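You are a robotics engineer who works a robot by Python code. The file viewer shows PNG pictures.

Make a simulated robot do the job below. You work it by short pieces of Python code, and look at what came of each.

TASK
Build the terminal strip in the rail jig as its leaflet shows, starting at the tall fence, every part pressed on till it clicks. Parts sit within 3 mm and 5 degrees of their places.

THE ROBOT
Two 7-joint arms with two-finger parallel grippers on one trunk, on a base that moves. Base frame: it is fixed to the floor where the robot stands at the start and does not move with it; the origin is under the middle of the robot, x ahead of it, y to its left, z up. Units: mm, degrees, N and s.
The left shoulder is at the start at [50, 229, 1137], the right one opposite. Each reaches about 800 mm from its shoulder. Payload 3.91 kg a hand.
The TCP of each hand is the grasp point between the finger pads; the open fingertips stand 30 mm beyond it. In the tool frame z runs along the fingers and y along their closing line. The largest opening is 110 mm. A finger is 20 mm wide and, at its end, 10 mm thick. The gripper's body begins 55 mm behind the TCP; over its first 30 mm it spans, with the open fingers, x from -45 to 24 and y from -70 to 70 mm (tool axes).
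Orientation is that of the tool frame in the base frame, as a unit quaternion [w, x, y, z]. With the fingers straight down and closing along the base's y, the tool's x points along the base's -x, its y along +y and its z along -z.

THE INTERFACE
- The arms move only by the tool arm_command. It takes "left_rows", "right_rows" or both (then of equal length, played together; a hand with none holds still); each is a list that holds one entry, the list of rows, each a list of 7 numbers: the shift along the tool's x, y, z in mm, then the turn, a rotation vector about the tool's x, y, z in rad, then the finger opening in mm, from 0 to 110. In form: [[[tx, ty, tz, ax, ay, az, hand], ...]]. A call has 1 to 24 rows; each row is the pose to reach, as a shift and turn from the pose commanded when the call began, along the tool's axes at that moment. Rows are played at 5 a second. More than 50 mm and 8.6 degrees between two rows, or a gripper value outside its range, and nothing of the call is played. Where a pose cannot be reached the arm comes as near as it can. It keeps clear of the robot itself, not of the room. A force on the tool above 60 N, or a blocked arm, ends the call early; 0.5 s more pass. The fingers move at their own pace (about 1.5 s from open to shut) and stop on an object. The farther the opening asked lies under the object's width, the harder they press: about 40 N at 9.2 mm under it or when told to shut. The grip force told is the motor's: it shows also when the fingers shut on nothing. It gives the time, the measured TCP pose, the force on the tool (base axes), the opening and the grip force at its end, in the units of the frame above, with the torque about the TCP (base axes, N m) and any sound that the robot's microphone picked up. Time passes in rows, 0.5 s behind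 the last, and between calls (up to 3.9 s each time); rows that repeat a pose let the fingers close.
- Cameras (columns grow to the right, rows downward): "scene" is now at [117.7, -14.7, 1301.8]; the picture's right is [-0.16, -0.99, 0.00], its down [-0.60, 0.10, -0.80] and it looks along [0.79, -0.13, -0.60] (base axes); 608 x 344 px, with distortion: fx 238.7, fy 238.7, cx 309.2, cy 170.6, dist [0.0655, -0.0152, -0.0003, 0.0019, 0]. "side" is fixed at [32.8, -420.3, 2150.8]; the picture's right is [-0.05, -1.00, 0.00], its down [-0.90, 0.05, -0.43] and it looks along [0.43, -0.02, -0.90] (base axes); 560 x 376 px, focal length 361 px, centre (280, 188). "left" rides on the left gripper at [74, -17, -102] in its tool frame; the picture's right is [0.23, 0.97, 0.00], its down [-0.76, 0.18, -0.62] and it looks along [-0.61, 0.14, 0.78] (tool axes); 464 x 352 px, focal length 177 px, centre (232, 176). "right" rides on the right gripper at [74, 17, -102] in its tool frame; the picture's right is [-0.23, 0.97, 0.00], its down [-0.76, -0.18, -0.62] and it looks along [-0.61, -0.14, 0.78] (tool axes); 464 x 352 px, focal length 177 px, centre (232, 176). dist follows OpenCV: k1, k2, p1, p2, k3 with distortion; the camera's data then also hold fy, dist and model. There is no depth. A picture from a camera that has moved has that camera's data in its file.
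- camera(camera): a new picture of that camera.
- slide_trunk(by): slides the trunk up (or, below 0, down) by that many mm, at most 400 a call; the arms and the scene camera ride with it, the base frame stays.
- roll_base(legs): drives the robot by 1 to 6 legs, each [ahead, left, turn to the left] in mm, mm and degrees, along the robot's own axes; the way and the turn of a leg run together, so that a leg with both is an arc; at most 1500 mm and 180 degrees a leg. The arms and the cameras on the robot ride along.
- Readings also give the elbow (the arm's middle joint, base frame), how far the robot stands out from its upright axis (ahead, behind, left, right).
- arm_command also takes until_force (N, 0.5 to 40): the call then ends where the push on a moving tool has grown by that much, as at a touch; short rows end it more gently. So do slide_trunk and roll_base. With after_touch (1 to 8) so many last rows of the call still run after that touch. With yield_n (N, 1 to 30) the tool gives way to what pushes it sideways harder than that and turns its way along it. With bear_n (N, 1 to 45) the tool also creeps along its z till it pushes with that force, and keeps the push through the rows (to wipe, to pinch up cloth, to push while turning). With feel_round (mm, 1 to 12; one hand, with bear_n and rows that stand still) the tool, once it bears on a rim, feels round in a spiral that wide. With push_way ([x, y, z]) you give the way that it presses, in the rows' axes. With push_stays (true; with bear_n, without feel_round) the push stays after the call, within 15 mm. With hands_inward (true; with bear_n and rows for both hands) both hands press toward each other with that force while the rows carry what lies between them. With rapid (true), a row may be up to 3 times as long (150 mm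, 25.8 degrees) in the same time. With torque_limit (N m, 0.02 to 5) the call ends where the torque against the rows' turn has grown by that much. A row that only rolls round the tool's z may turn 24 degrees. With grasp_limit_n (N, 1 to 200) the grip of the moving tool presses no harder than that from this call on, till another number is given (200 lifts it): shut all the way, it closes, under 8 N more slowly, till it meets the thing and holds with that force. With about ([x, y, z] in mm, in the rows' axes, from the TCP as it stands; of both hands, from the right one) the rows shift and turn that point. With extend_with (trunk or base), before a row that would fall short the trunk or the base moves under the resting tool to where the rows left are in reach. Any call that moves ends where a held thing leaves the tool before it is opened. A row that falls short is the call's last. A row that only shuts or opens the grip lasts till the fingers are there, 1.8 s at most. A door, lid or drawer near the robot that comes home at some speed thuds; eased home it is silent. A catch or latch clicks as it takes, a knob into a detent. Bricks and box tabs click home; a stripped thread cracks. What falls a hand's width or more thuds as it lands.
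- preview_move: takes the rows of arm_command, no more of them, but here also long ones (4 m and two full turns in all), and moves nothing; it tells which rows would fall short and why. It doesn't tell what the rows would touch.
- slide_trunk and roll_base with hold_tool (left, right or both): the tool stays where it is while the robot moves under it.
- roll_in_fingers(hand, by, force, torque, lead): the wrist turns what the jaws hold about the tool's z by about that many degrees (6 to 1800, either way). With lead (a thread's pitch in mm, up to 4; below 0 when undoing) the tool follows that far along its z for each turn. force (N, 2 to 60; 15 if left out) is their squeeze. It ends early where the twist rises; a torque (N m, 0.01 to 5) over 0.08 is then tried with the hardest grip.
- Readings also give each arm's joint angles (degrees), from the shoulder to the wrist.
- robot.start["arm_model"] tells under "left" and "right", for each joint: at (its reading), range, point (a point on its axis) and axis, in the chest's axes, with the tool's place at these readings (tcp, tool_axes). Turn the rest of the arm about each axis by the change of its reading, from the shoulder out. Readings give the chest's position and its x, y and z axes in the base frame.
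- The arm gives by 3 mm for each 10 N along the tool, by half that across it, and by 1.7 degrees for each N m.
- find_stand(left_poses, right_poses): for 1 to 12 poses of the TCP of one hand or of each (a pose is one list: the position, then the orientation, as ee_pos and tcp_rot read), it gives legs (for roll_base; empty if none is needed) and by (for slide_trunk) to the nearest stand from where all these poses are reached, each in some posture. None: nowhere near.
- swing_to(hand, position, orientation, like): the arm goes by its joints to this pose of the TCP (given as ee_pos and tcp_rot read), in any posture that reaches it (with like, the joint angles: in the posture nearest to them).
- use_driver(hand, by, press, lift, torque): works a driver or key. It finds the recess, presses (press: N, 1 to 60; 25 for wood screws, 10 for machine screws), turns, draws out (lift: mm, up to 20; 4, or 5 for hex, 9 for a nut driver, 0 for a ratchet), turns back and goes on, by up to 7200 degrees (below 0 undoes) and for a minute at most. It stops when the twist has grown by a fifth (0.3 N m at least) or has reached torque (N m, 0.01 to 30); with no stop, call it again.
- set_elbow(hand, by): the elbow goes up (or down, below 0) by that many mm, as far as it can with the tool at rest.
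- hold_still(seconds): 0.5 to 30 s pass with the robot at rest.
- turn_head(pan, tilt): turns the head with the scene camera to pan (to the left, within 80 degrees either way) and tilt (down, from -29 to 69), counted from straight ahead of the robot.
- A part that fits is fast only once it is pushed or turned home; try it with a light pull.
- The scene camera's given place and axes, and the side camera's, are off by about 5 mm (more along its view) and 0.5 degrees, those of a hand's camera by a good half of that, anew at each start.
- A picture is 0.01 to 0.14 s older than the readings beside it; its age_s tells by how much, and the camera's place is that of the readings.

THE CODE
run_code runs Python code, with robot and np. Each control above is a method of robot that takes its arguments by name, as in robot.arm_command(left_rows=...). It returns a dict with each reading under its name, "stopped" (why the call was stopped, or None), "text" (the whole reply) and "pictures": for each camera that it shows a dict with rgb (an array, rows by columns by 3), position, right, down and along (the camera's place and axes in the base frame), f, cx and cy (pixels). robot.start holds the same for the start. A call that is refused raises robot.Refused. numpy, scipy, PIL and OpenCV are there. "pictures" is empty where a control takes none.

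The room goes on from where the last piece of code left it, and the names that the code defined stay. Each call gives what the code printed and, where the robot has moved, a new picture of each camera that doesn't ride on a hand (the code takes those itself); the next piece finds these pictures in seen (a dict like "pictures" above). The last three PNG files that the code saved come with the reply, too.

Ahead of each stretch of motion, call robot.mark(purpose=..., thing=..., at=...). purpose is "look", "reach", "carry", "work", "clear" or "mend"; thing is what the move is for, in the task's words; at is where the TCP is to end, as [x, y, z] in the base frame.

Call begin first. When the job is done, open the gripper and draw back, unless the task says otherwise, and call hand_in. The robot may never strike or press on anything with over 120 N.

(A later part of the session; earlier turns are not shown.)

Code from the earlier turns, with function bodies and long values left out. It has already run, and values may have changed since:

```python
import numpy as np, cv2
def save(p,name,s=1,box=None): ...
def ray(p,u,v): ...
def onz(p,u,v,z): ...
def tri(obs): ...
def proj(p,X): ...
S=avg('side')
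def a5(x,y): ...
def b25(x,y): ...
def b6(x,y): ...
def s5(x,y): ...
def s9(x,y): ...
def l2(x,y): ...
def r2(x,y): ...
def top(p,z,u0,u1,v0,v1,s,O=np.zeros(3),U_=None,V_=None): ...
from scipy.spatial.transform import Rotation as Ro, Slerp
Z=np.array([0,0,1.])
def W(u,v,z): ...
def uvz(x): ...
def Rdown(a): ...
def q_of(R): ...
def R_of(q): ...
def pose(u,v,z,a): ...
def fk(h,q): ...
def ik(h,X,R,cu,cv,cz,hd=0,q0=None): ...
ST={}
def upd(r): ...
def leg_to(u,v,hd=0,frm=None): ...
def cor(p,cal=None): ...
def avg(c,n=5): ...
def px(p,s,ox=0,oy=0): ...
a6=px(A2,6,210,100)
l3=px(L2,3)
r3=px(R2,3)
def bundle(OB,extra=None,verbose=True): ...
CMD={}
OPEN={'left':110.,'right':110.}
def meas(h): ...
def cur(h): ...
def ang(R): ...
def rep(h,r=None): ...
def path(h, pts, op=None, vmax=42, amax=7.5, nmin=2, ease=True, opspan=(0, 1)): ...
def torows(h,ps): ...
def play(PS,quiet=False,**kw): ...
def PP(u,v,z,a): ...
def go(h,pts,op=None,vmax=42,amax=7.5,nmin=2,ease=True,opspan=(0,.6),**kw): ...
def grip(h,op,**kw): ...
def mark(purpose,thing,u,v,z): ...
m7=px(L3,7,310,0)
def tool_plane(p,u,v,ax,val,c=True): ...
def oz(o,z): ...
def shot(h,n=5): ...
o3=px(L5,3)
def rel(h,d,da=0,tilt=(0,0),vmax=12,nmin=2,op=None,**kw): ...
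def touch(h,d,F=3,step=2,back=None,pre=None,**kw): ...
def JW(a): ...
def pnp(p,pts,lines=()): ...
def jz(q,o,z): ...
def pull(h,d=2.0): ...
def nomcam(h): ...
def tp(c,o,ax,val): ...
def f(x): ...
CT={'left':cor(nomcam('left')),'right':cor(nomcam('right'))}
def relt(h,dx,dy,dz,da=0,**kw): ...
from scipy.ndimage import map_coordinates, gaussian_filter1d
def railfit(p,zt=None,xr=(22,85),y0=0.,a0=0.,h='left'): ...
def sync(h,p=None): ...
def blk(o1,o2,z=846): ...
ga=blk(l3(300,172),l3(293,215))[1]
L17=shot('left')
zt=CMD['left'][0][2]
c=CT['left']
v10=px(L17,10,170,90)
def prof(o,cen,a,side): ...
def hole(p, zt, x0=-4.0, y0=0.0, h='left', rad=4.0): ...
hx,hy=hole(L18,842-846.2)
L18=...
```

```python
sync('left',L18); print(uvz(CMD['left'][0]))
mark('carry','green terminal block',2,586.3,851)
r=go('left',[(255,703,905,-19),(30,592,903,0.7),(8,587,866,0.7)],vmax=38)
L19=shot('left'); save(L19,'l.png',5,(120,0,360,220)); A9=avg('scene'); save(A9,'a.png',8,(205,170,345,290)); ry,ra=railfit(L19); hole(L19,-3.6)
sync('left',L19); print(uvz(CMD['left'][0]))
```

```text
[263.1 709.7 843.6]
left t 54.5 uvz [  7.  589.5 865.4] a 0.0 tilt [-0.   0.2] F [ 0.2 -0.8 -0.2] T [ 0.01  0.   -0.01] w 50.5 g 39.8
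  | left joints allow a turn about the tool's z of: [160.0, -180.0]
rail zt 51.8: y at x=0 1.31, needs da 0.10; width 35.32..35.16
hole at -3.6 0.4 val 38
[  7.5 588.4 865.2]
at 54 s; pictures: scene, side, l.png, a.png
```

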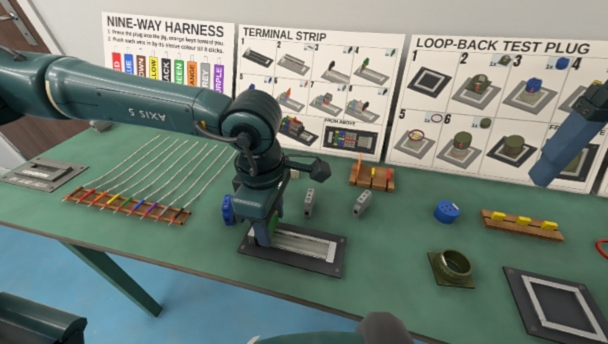

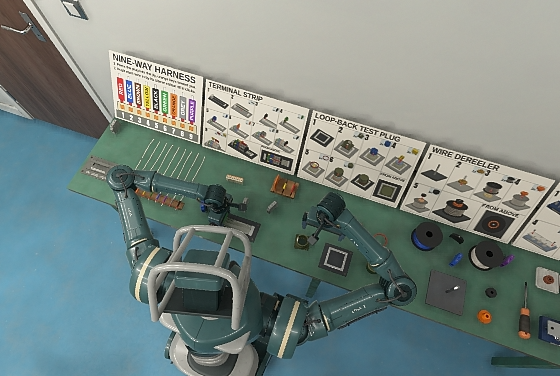

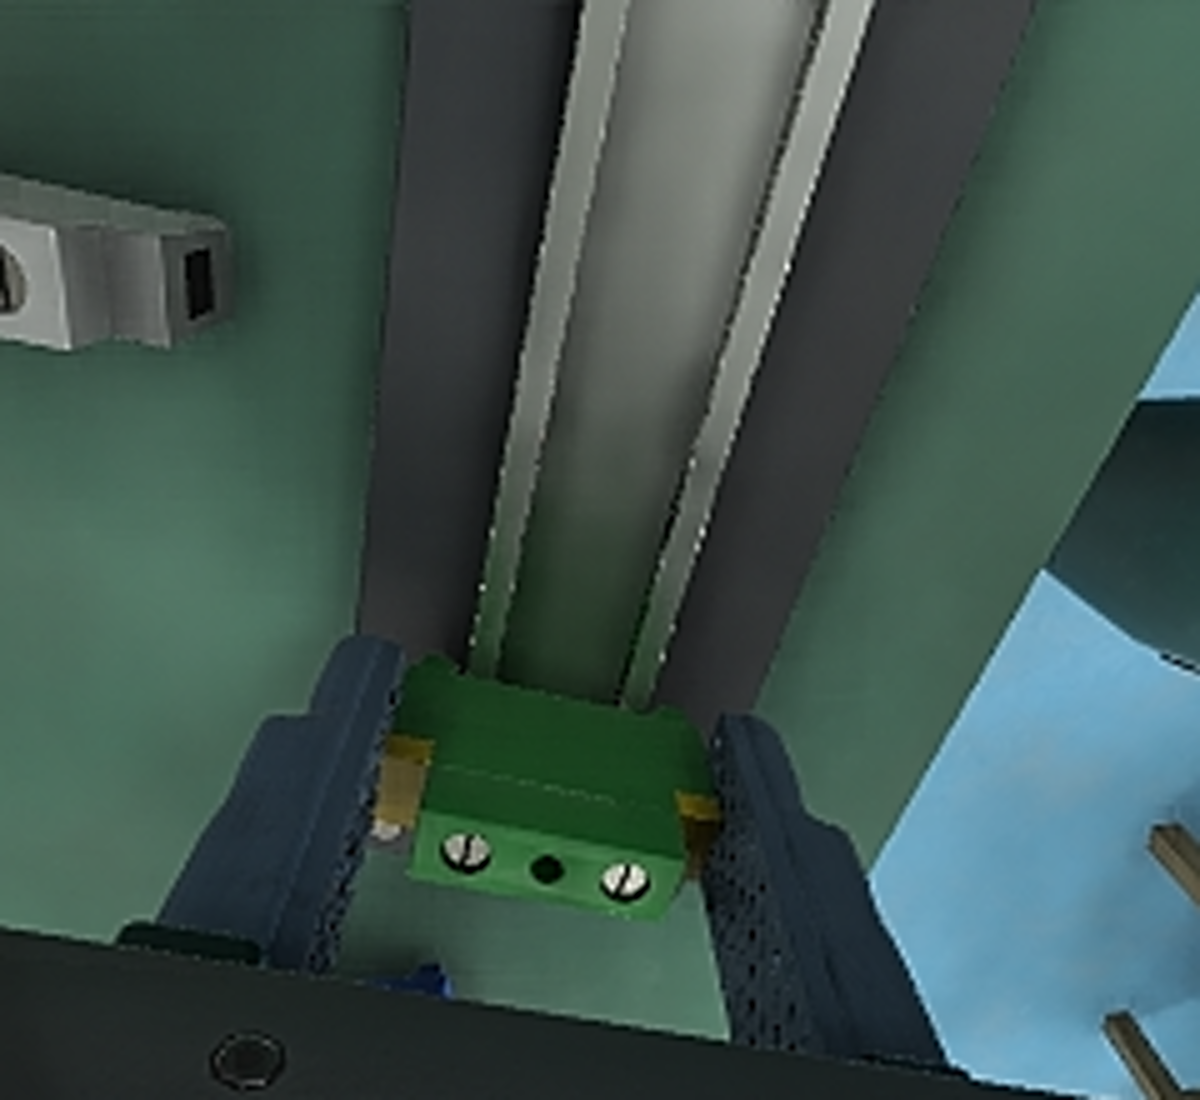

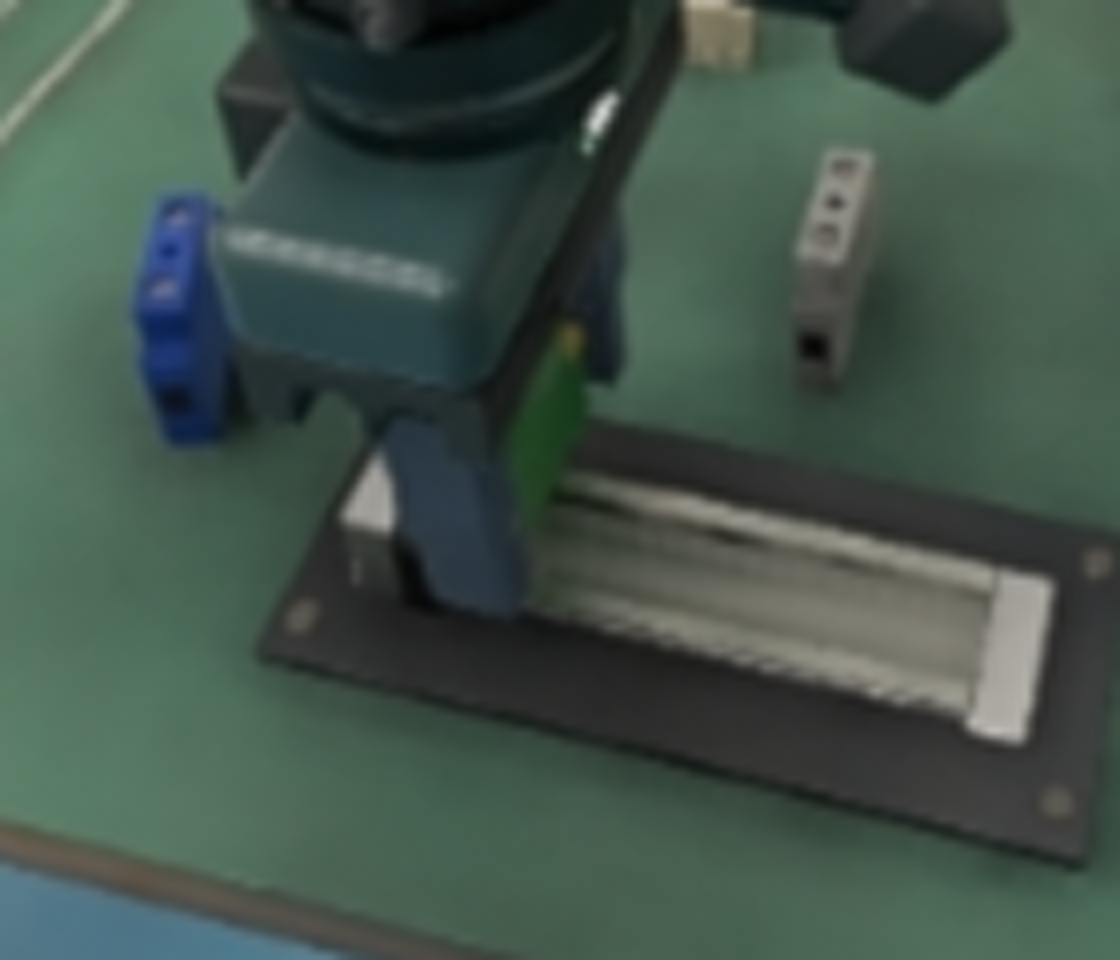

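```python
def seat(h,thing,du,dv,dz,da=0,F=25,sl=8,dn=20):
    r=touch(h,(-sl,0,0),F=2.5,step=1.0,pre=(du,dv,dz,da))
    if not r['stopped']: print('NO NEIGHBOUR FELT'); return r
    x=uvz(CMD[h][0]); mark('work',thing,x[0],x[1],x[2]-9)
    return touch(h,(0,0,-dn),F=F,step=1.8,pre=(0.15,0,-1,0))
r=seat('left','green terminal block',-2.5,-1.1,-5)
L20=shot('left'); save(L20,'l.png',5,(120,0,360,220)); A9=avg('scene'); save(A9,'a.png',8,(205,170,345,290)); railfit(L20); hole(L20,-3.6)
```

```text
left t 56.2 uvz [  1.8 588.3 860.2] a 0.1 tilt [-0.   0.2] F [ 1.6  0.7 -0.2] T [ 0.01  0.02 -0.01] w 50.5 g 39.6
  STOPPED: stopped in row 6 (left hand): the force on the tool changed by as much as was asked; the commanded pose now lies on the row's line, as far along as the tool got
  | left joints allow a turn about the tool's z of: [160.0, -180.0]
  | stopped in row 6 (left hand): the force on the tool changed by as much as was asked; the commanded pose now lies on the row's line, as far along as the tool got
  cmd [  1.8 587.3 860.2] 0.7
left t 59.4 uvz [  1.2 587.2 851.1] a 0.1 tilt [0. 0.] F [-0.8 -2.7  3.6] T [-0.06 -0.01 -0.01] w 50.5 g 40.0
  STOPPED: stopped in row 13 (left hand): the force on the tool changed by as much as was asked; the commanded pose now lies on the row's line, as far along as the tool got
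  | left joints allow a turn about the tool's z of: [160.0, -180.0]
  | heard: snap
  | stopped in row 13 (left hand): the force on the tool changed by as much as was asked; the commanded pose now lies on the row's line, as far along as the tool got
  cmd [  1.9 587.3 851.1] 0.7
rail zt 38.5: y at x=0 0.13, needs da 0.34; width 35.28..35.29
hole at -3.6 0.4 val 39
at 59 s; pictures: scene, side, l.png, a.png
```

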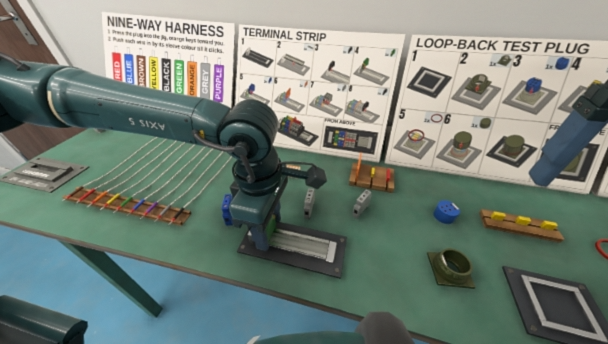

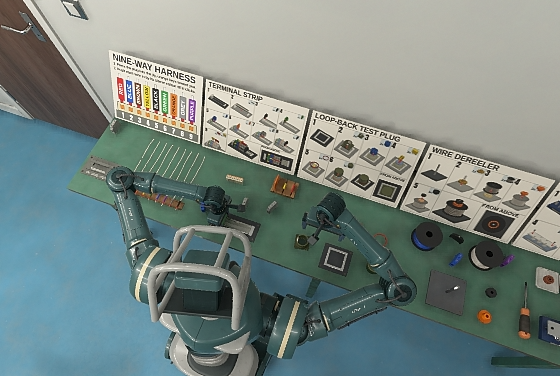

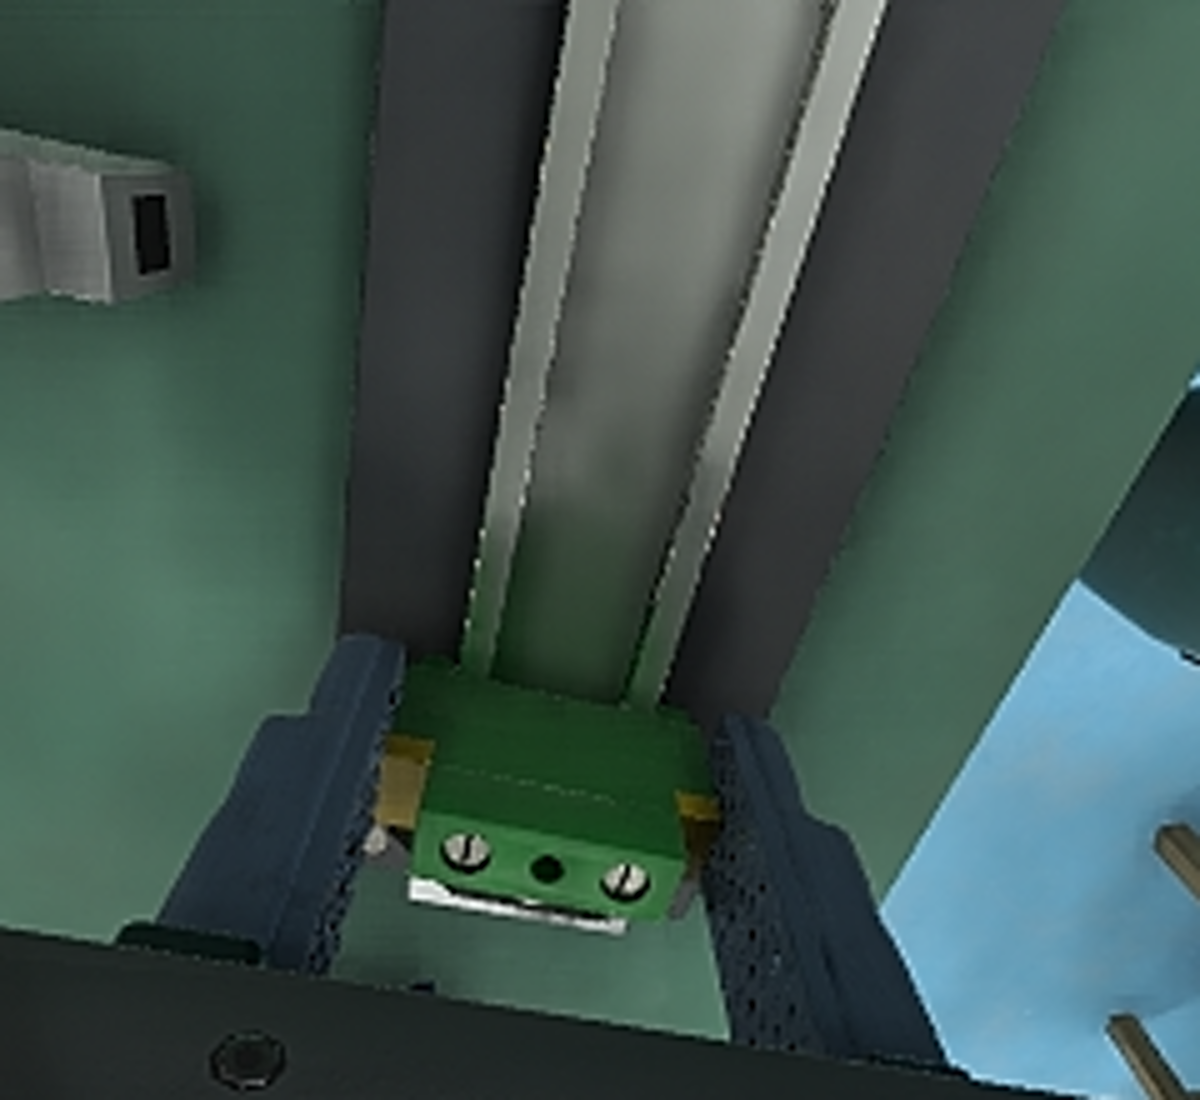

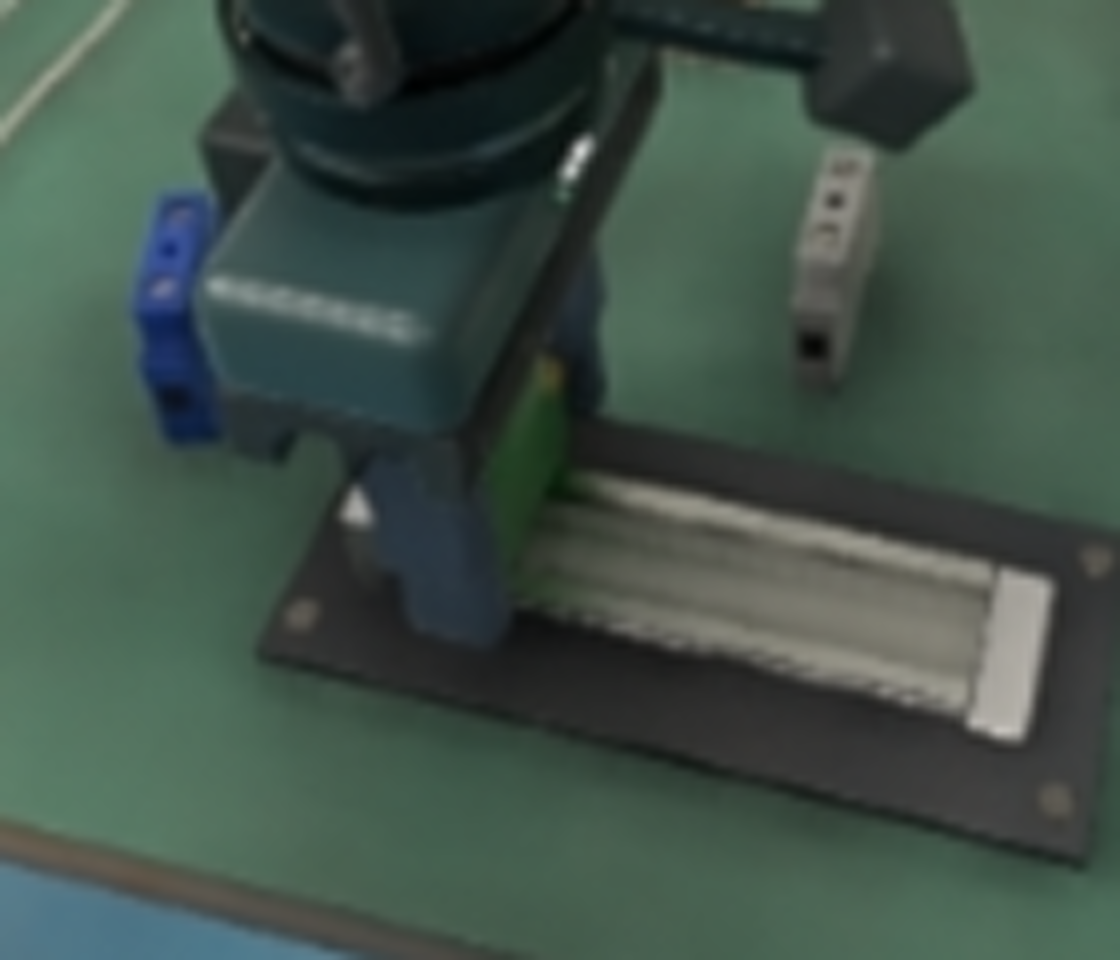

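```python
mark('clear','green terminal block',2,587,900)
r=grip('left',62,quiet=True)
mark('reach','blue terminal block',-92,619,843)
r=go('left',[(2,587,904,0.7),(-80,615,904,20),(-92,619,886,20)],op=66,vmax=36)
L21=shot('left'); save(L21,'l.png',3,(0,0,464,240)); sync('left',L21); zt=CMD['left'][0][2]
def rect(p,zt,name,xr=(-25,25),yr=(-35,35),s=14,h='left'):
    xs,ys=np.meshgrid(np.arange(xr[1],xr[0],-1/s),np.arange(yr[0],yr[1],1/s),indexing='ij')
    q=proj(CT[h],np.c_[xs.ravel(),ys.ravel(),np.full(xs.size,zt)]).astype(np.float32)
    im=cv2.remap(p['rgb'],q[:,0].reshape(xs.shape),q[:,1].reshape(xs.shape),cv2.INTER_CUBIC)
    for x in range(int(np.ceil(xr[0]/5))*5,xr[1]+1,5):
        for y in range(int(np.ceil(yr[0]/5))*5,yr[1]+1,5):
            cv2.drawMarker(im,(int((y-yr[0])*s),int((xr[1]-x)*s)),(255,0,255) if x==0 or y==0 else (255,255,0),0,7 if x%10==0 and y%10==0 else 3)
        cv2.putText(im,str(x),(2,int((xr[1]-x)*s)-3),0,.45,(255,255,0))
    save(im,name)
def blockpose(p,zt,x0=-5.,y0=0.,h='left',rad=5):
    hx,hy=hole(p,zt,x0,y0,h,rad); c=CT[h]; g=p['rgb'].astype(float); L=[]
    for sg in(1,-1):
        pts=[]
        for y in np.arange(-16,16.1,1.):
            xs=hx+sg*np.arange(4.4,9,.1); q=proj(c,np.c_[xs,np.full(len(xs),hy+y),np.full(len(xs),zt)])
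            v=np.array([gaussian_filter1d(map_coordinates(g[...,k],[q[:,1],q[:,0]],order=1),3,order=1) for k in range(3)])
            d=np.linalg.norm(v,axis=0)*((v.sum(0)<0)|(sg<0)); d[:6]=0; pts.append((y,xs[d.argmax()]))
        pts=np.array(pts)
        for it in range(4):
            k=np.polyfit(*pts.T,1); e=abs(np.polyval(k,pts[:,0])-pts[:,1]); pts=pts[e<max(.25,1.8*np.median(e))]
        L.append(k)
    print('edges x',[round(k[1],2) for k in L],'da',[round(np.degrees(k[0]),1) for k in L]); return hx,hy,float(np.degrees((L[0][0]+L[1][0])/2))
hx,hy,da=blockpose(L21,zt-846.2); rect(L21,zt-846.2,'b.png')
```

```text
left t 61.9 uvz [-93.7 619.5 885.3] a 19.9 tilt [-0.2  0.2] F [-0.3 -0.3 -0.5] T [-0.    0.03  0.  ] w 65.3 g 0.0
  | left joints allow a turn about the tool's z of: [160.0, -180.0]
hole at -4.6 -0.4 val 65
edges x [np.float64(1.44), np.float64(-10.24)] da [np.float64(0.5), np.float64(2.1)]
at 62 s; pictures: scene, side, l.png, b.png
```

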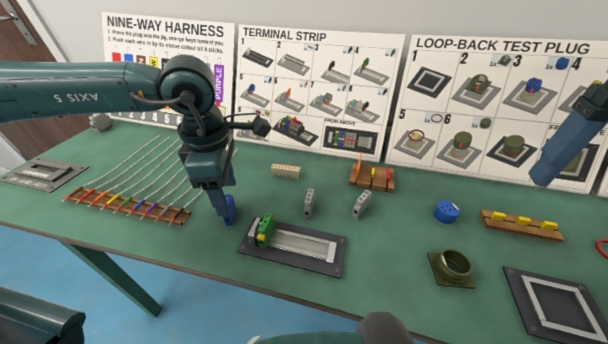

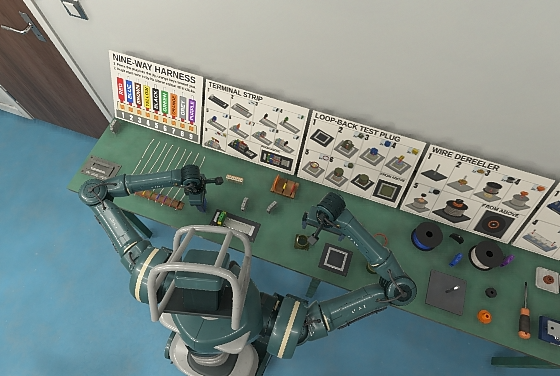

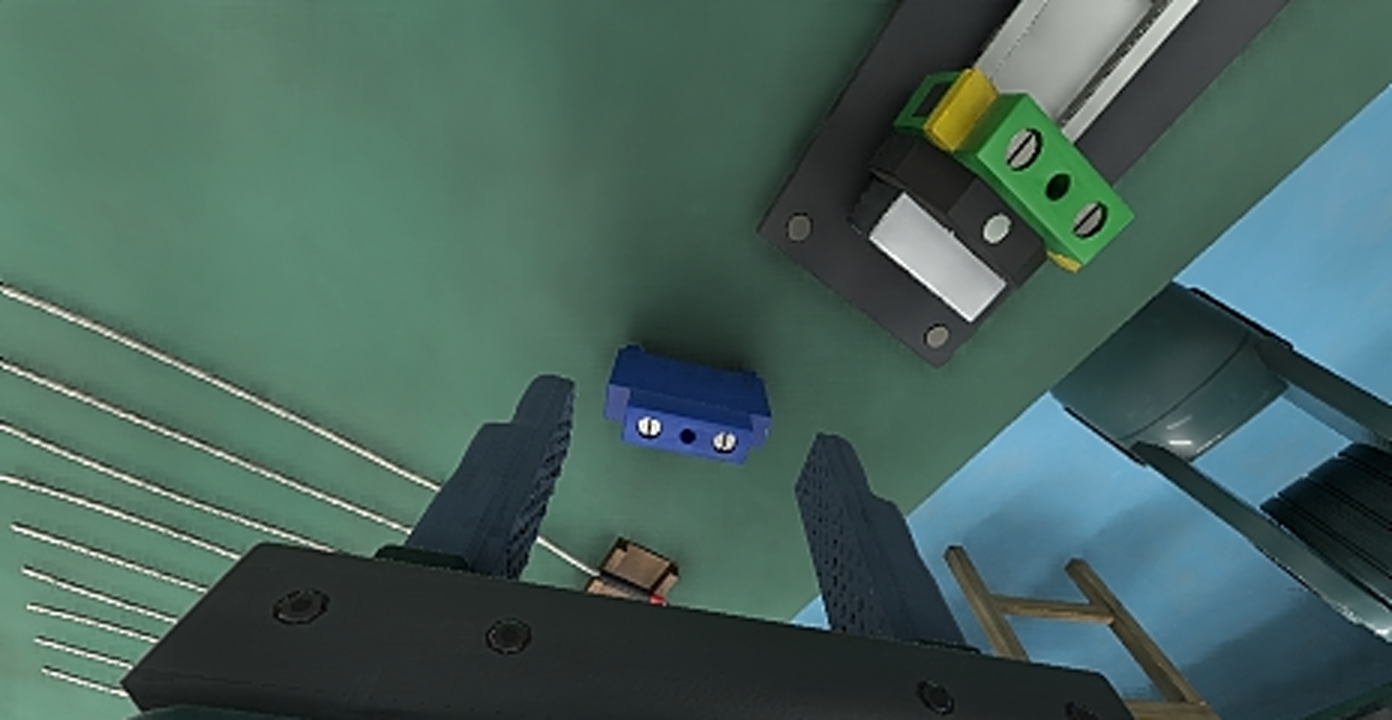

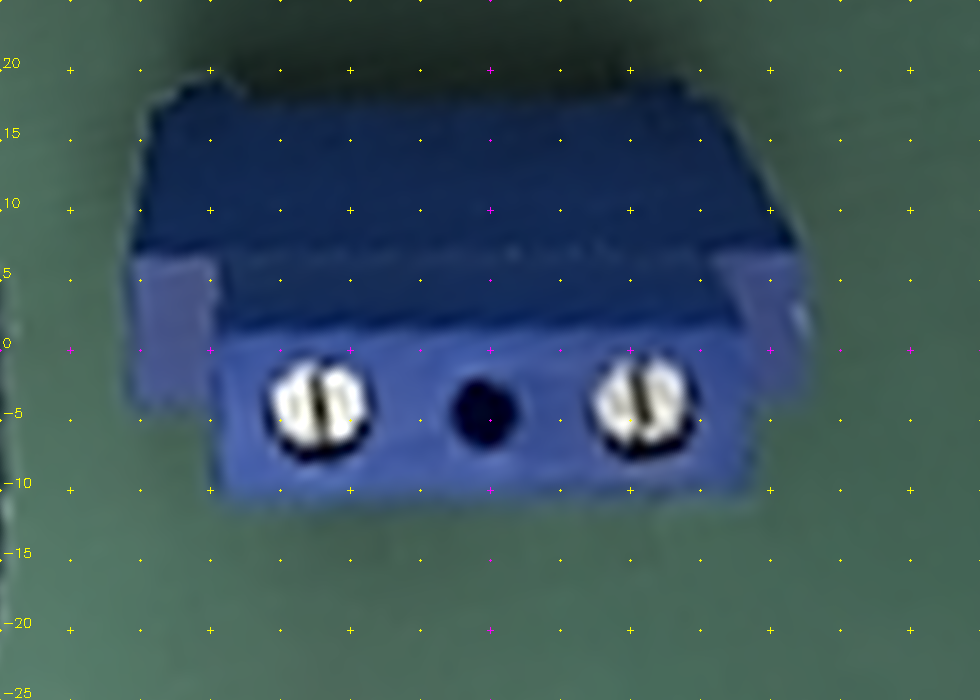

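```python
def pickblock(hx,hy,da,zt,w=35):
    r=relt('left',hx+5.5,hy,842.5-zt,da=da,vmax=18)
    p=shot('left'); x,y=hole(p,-3.7,-5.5)
    if -7.2<x<-4.3 and abs(y)<2.5:
        r=grip('left',w); p=shot('left'); x,y,a=blockpose(p,-3.7,-5.5); sync('left',p); ok=49<ST['left_grip_width']<53
    else: ok=False; print('CHECK')
    rect(p,-3.7,'b.png'); return ok,x
def look():
    p=shot('left'); save(p,'l.png',5,(120,0,360,220)); ry,ra=railfit(p); sync('left',p); print('at',uvz(CMD['left'][0])); return p,ry,ra
ok,bx=pickblock(-4.5,-0.4,0.9,zt)
if ok:
    mark('carry','blue terminal block',16,587,851)
    r=go('left',[(-88,618,910,19),(21,588,910,1),(23,587,866,0.9)],vmax=34)
    L22,ry,ra=look(); hole(L22,-3.7,-5.5)
```

```text
left t 63.1 uvz [-91.7 620.2 843.5] a 20.3 tilt [-0.3  0.2] F [-0.4  0.2  0.2] T [-0.02  0.   -0.02] w 65.3 g 0.0
  | left joints allow a turn about the tool's z of: [160.0, -180.0]
hole at -7.3 -0.0 val 50
CHECK
at 63 s; pictures: scene, side, b.png
```

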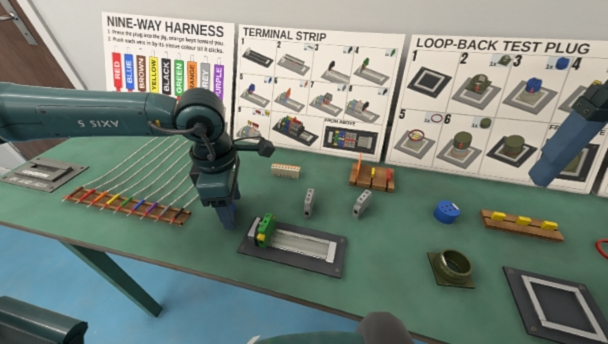

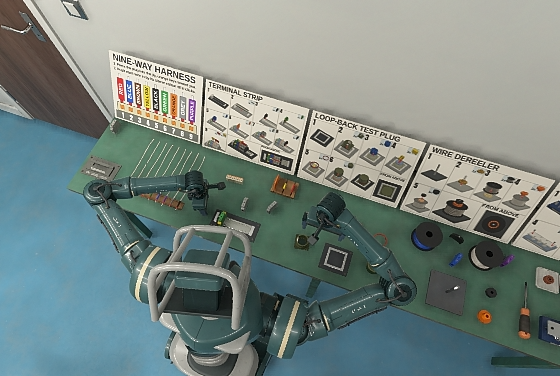

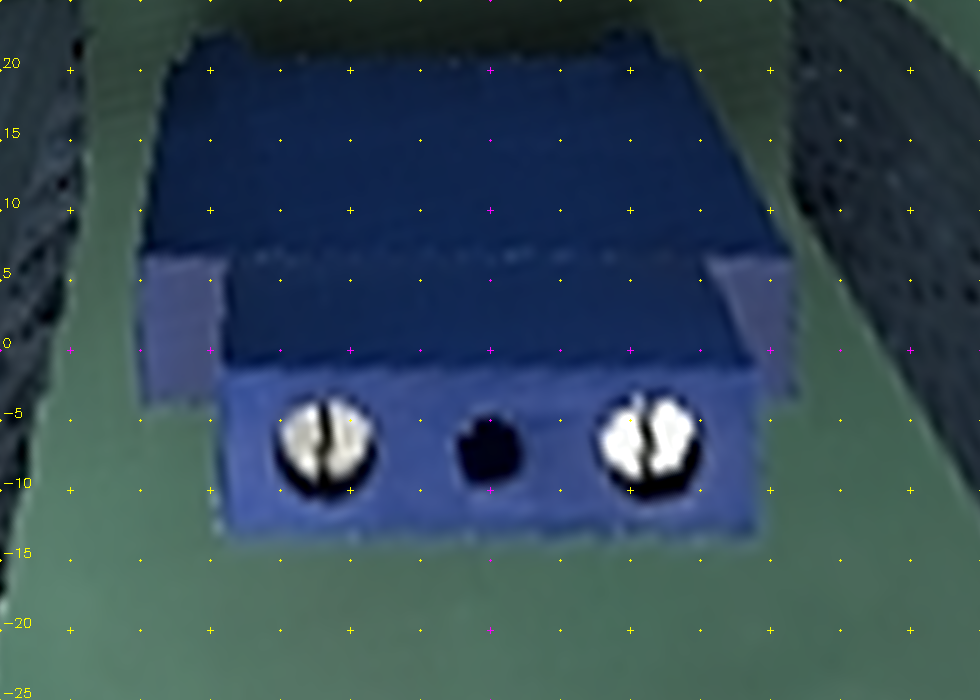

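```python
def gripshift(h,dx,dy,op,da=0,**kw):
    X,R=cur(h); X2=X+R@np.array([dx,dy,0.]); R2=Ro.from_rotvec(np.radians(da)*Z).as_matrix()@R
    return play({h:[(X2,R2,OPEN[h]),(X2,R2,op)]},**kw)
def pickblock(hx,hy,da,zt,w=35):
    r=relt('left',hx+5.0,hy,842.5-zt,da=da,vmax=18)
    p=shot('left'); x,y=hole(p,-3.7,-5.5)
    if -8.5<x<-2.5 and abs(y)<3:
        r=gripshift('left',x+5.8,y-.3,w) if abs(x+5.8)>.8 or abs(y-.3)>1.2 else grip('left',w)
        p=shot('left'); x,y,a=blockpose(p,-3.7,-5.5); sync('left',p); ok=49<ST['left_grip_width']<53
    else: ok=False; print('CHECK')
    rect(p,-3.7,'b.png'); return ok,x
r=gripshift('left',-1.3,-0.3,35); p=shot('left'); blockpose(p,-3.7,-5.5); sync('left',p)
if 49<ST['left_grip_width']<53:
    mark('carry','blue terminal block',16,587,851)
    r=go('left',[(-88,618,910,19),(21,588,910,1),(23,587,866,0.9)],vmax=34)
    L22,ry,ra=look(); hole(L22,-3.7,-5.5)
```

```text
left t 64.0 uvz [-91.8 620.7 842.5] a 20.3 tilt [-0.2  0.2] F [ 0.1 -0.5  0.3] T [ 0.02 -0.01  0.04] w 50.9 g 39.7
  | left joints allow a turn about the tool's z of: [160.0, -180.0]
hole at -6.1 0.2 val 51
edges x [np.float64(-0.14), np.float64(-12.12)] da [np.float64(0.1), np.float64(0.4)]
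left t 66.0 uvz [ 21.9 585.7 866.9] a 0.5 tilt [-0.1  0.1] F [-0.1 -0.2 -0.5] T [-0.04  0.01  0.  ] w 50.9 g 39.8
  | left joints allow a turn about the tool's z of: [160.0, -180.0]
rail zt 53.1: y at x=0 -1.29, needs da -0.22; width 35.42..35.24
at [ 22.2 585.5 866.6]
hole at -6.1 0.4 val 57
at 66 s; pictures: scene, side, l.png
```

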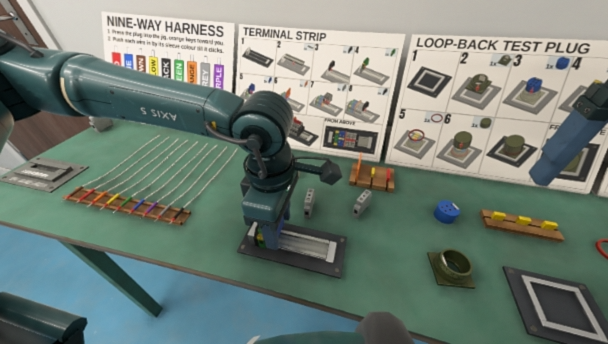

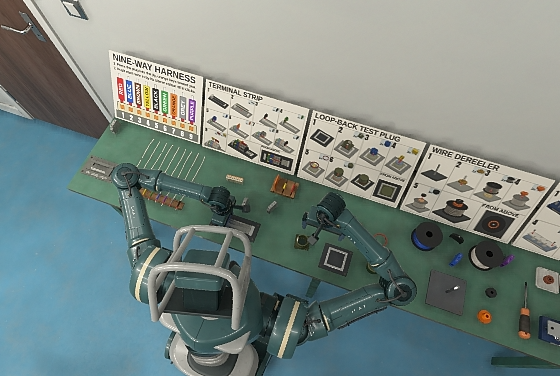

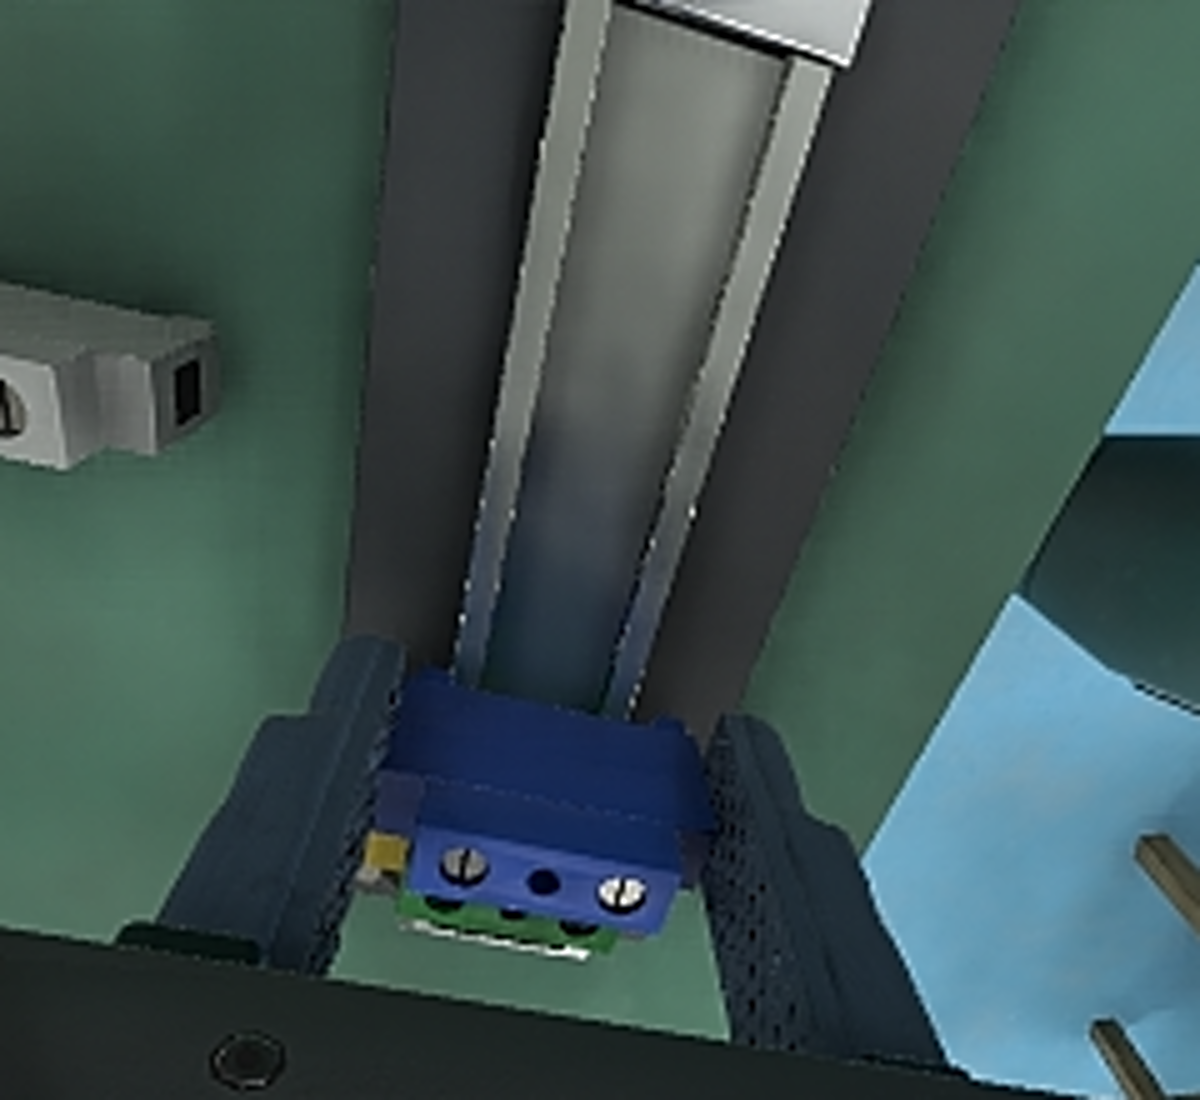

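```python
r=seat('left','blue terminal block',-3,1.4,-6.4,da=-0.2)
L23=shot('left'); save(L23,'l.png',5,(120,0,360,220)); railfit(L23); rect(L23,-3.7,'b.png',xr=(-45,10))
```

```text
left t 67.9 uvz [ 15.7 588.4 859.5] a 0.5 tilt [-0.1  0.2] F [ 1.4 -0.  -1.2] T [-0.    0.01 -0.03] w 50.9 g 40.4
  STOPPED: stopped in row 7 (left hand): the force on the tool changed by as much as was asked; the commanded pose now lies on the row's line, as far along as the tool got
  | left joints allow a turn about the tool's z of: [160.0, -180.0]
  | stopped in row 7 (left hand): the force on the tool changed by as much as was asked; the commanded pose now lies on the row's line, as far along as the tool got
  cmd [ 15.7 586.9 860.2] 0.7
left t 71.1 uvz [ 16.5 586.9 851.4] a 0.3 tilt [-0.2  0.3] F [-0.  -0.2  2.4] T [-0.04 -0.01 -0.01] w 50.9 g 40.2
  STOPPED: stopped in row 13 (left hand): the force on the tool changed by as much as was asked; the commanded pose now lies on the row's line, as far along as the tool got
  | left joints allow a turn about the tool's z of: [160.0, -180.0]
  | heard: snap
  | stopped in row 13 (left hand): the force on the tool changed by as much as was asked; the commanded pose now lies on the row's line, as far along as the tool got
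  cmd [ 15.9 586.9 851.4] 0.7
rail zt 38.2: y at x=0 0.12, needs da -0.10; width 35.29..35.44
at 71 s; pictures: scene, side, l.png, b.png
```

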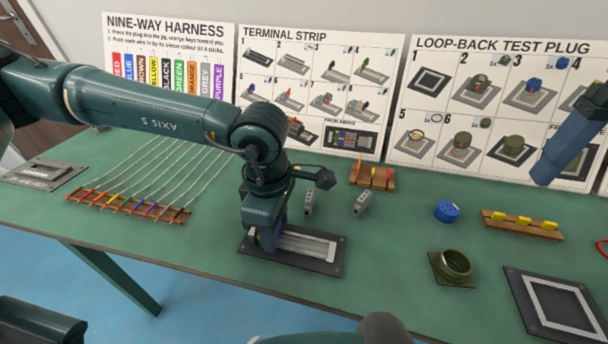

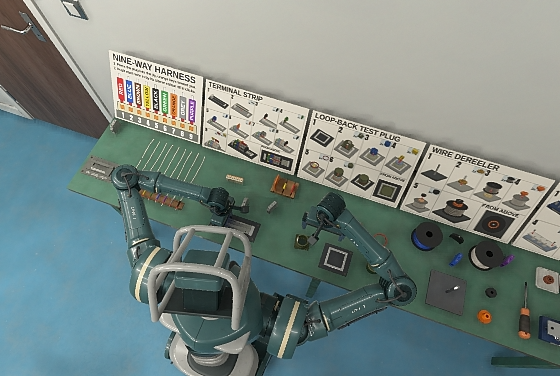

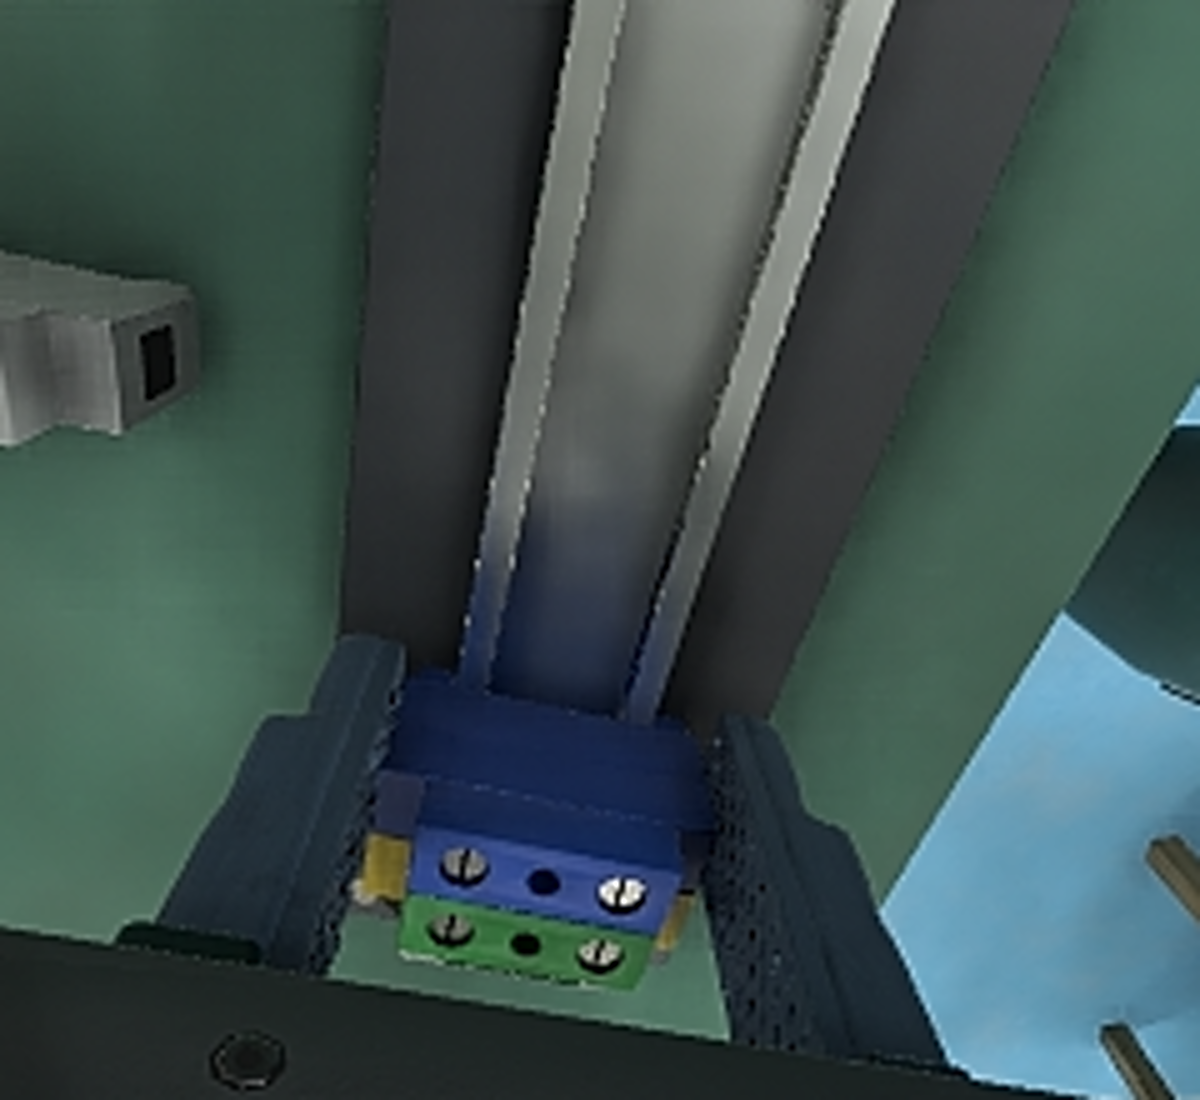

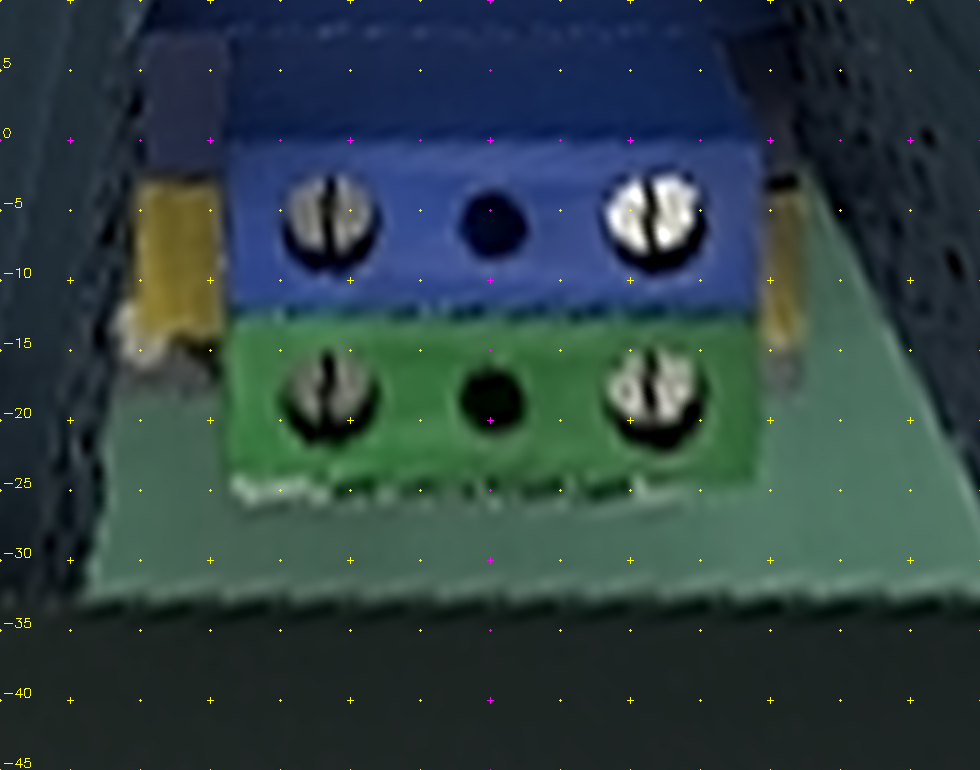

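```python
mark('clear','blue terminal block',30,620,960)
r=grip('left',62,quiet=True)
r=go('left',[(17,587,905,0.7),(60,650,965,-10)],op=66,vmax=36)
print('legs',oz(r2(335,147),0),oz(r2(655,207),0),oz(l2(508,225),0),oz((S,310,297),0),oz((S,493,362),0))
print('base bit',oz(r3(700,8),0),oz(r3(700,8),100))
S3=avg('side'); R3=avg('right'); save(S3,'a.png',9,(400,210,520,300)); save(R3,'r.png',8,(0,140,140,260)); save(S3,'b.png',5,(130,250,340,376))
```

```text
left t 73.2 uvz [ 61.2 649.6 965.6] a -10.5 tilt [0.1 0.1] F [0.2 0.2 0.2] T [-0.01 -0.02  0.02] w 65.6 g 0.0
  | left joints allow a turn about the tool's z of: [150.0, -220.0]
legs [433.1 593.8   0. ] [-623.   590.1   -0. ] [-611.4  572.4    0. ] [420.8 565.1   0. ] [1447.2  585.5    0. ]
base bit [330.3 415.8   0. ] [333.  425.5 100. ]
at 73 s; pictures: scene, side, a.png, r.png, b.png
```

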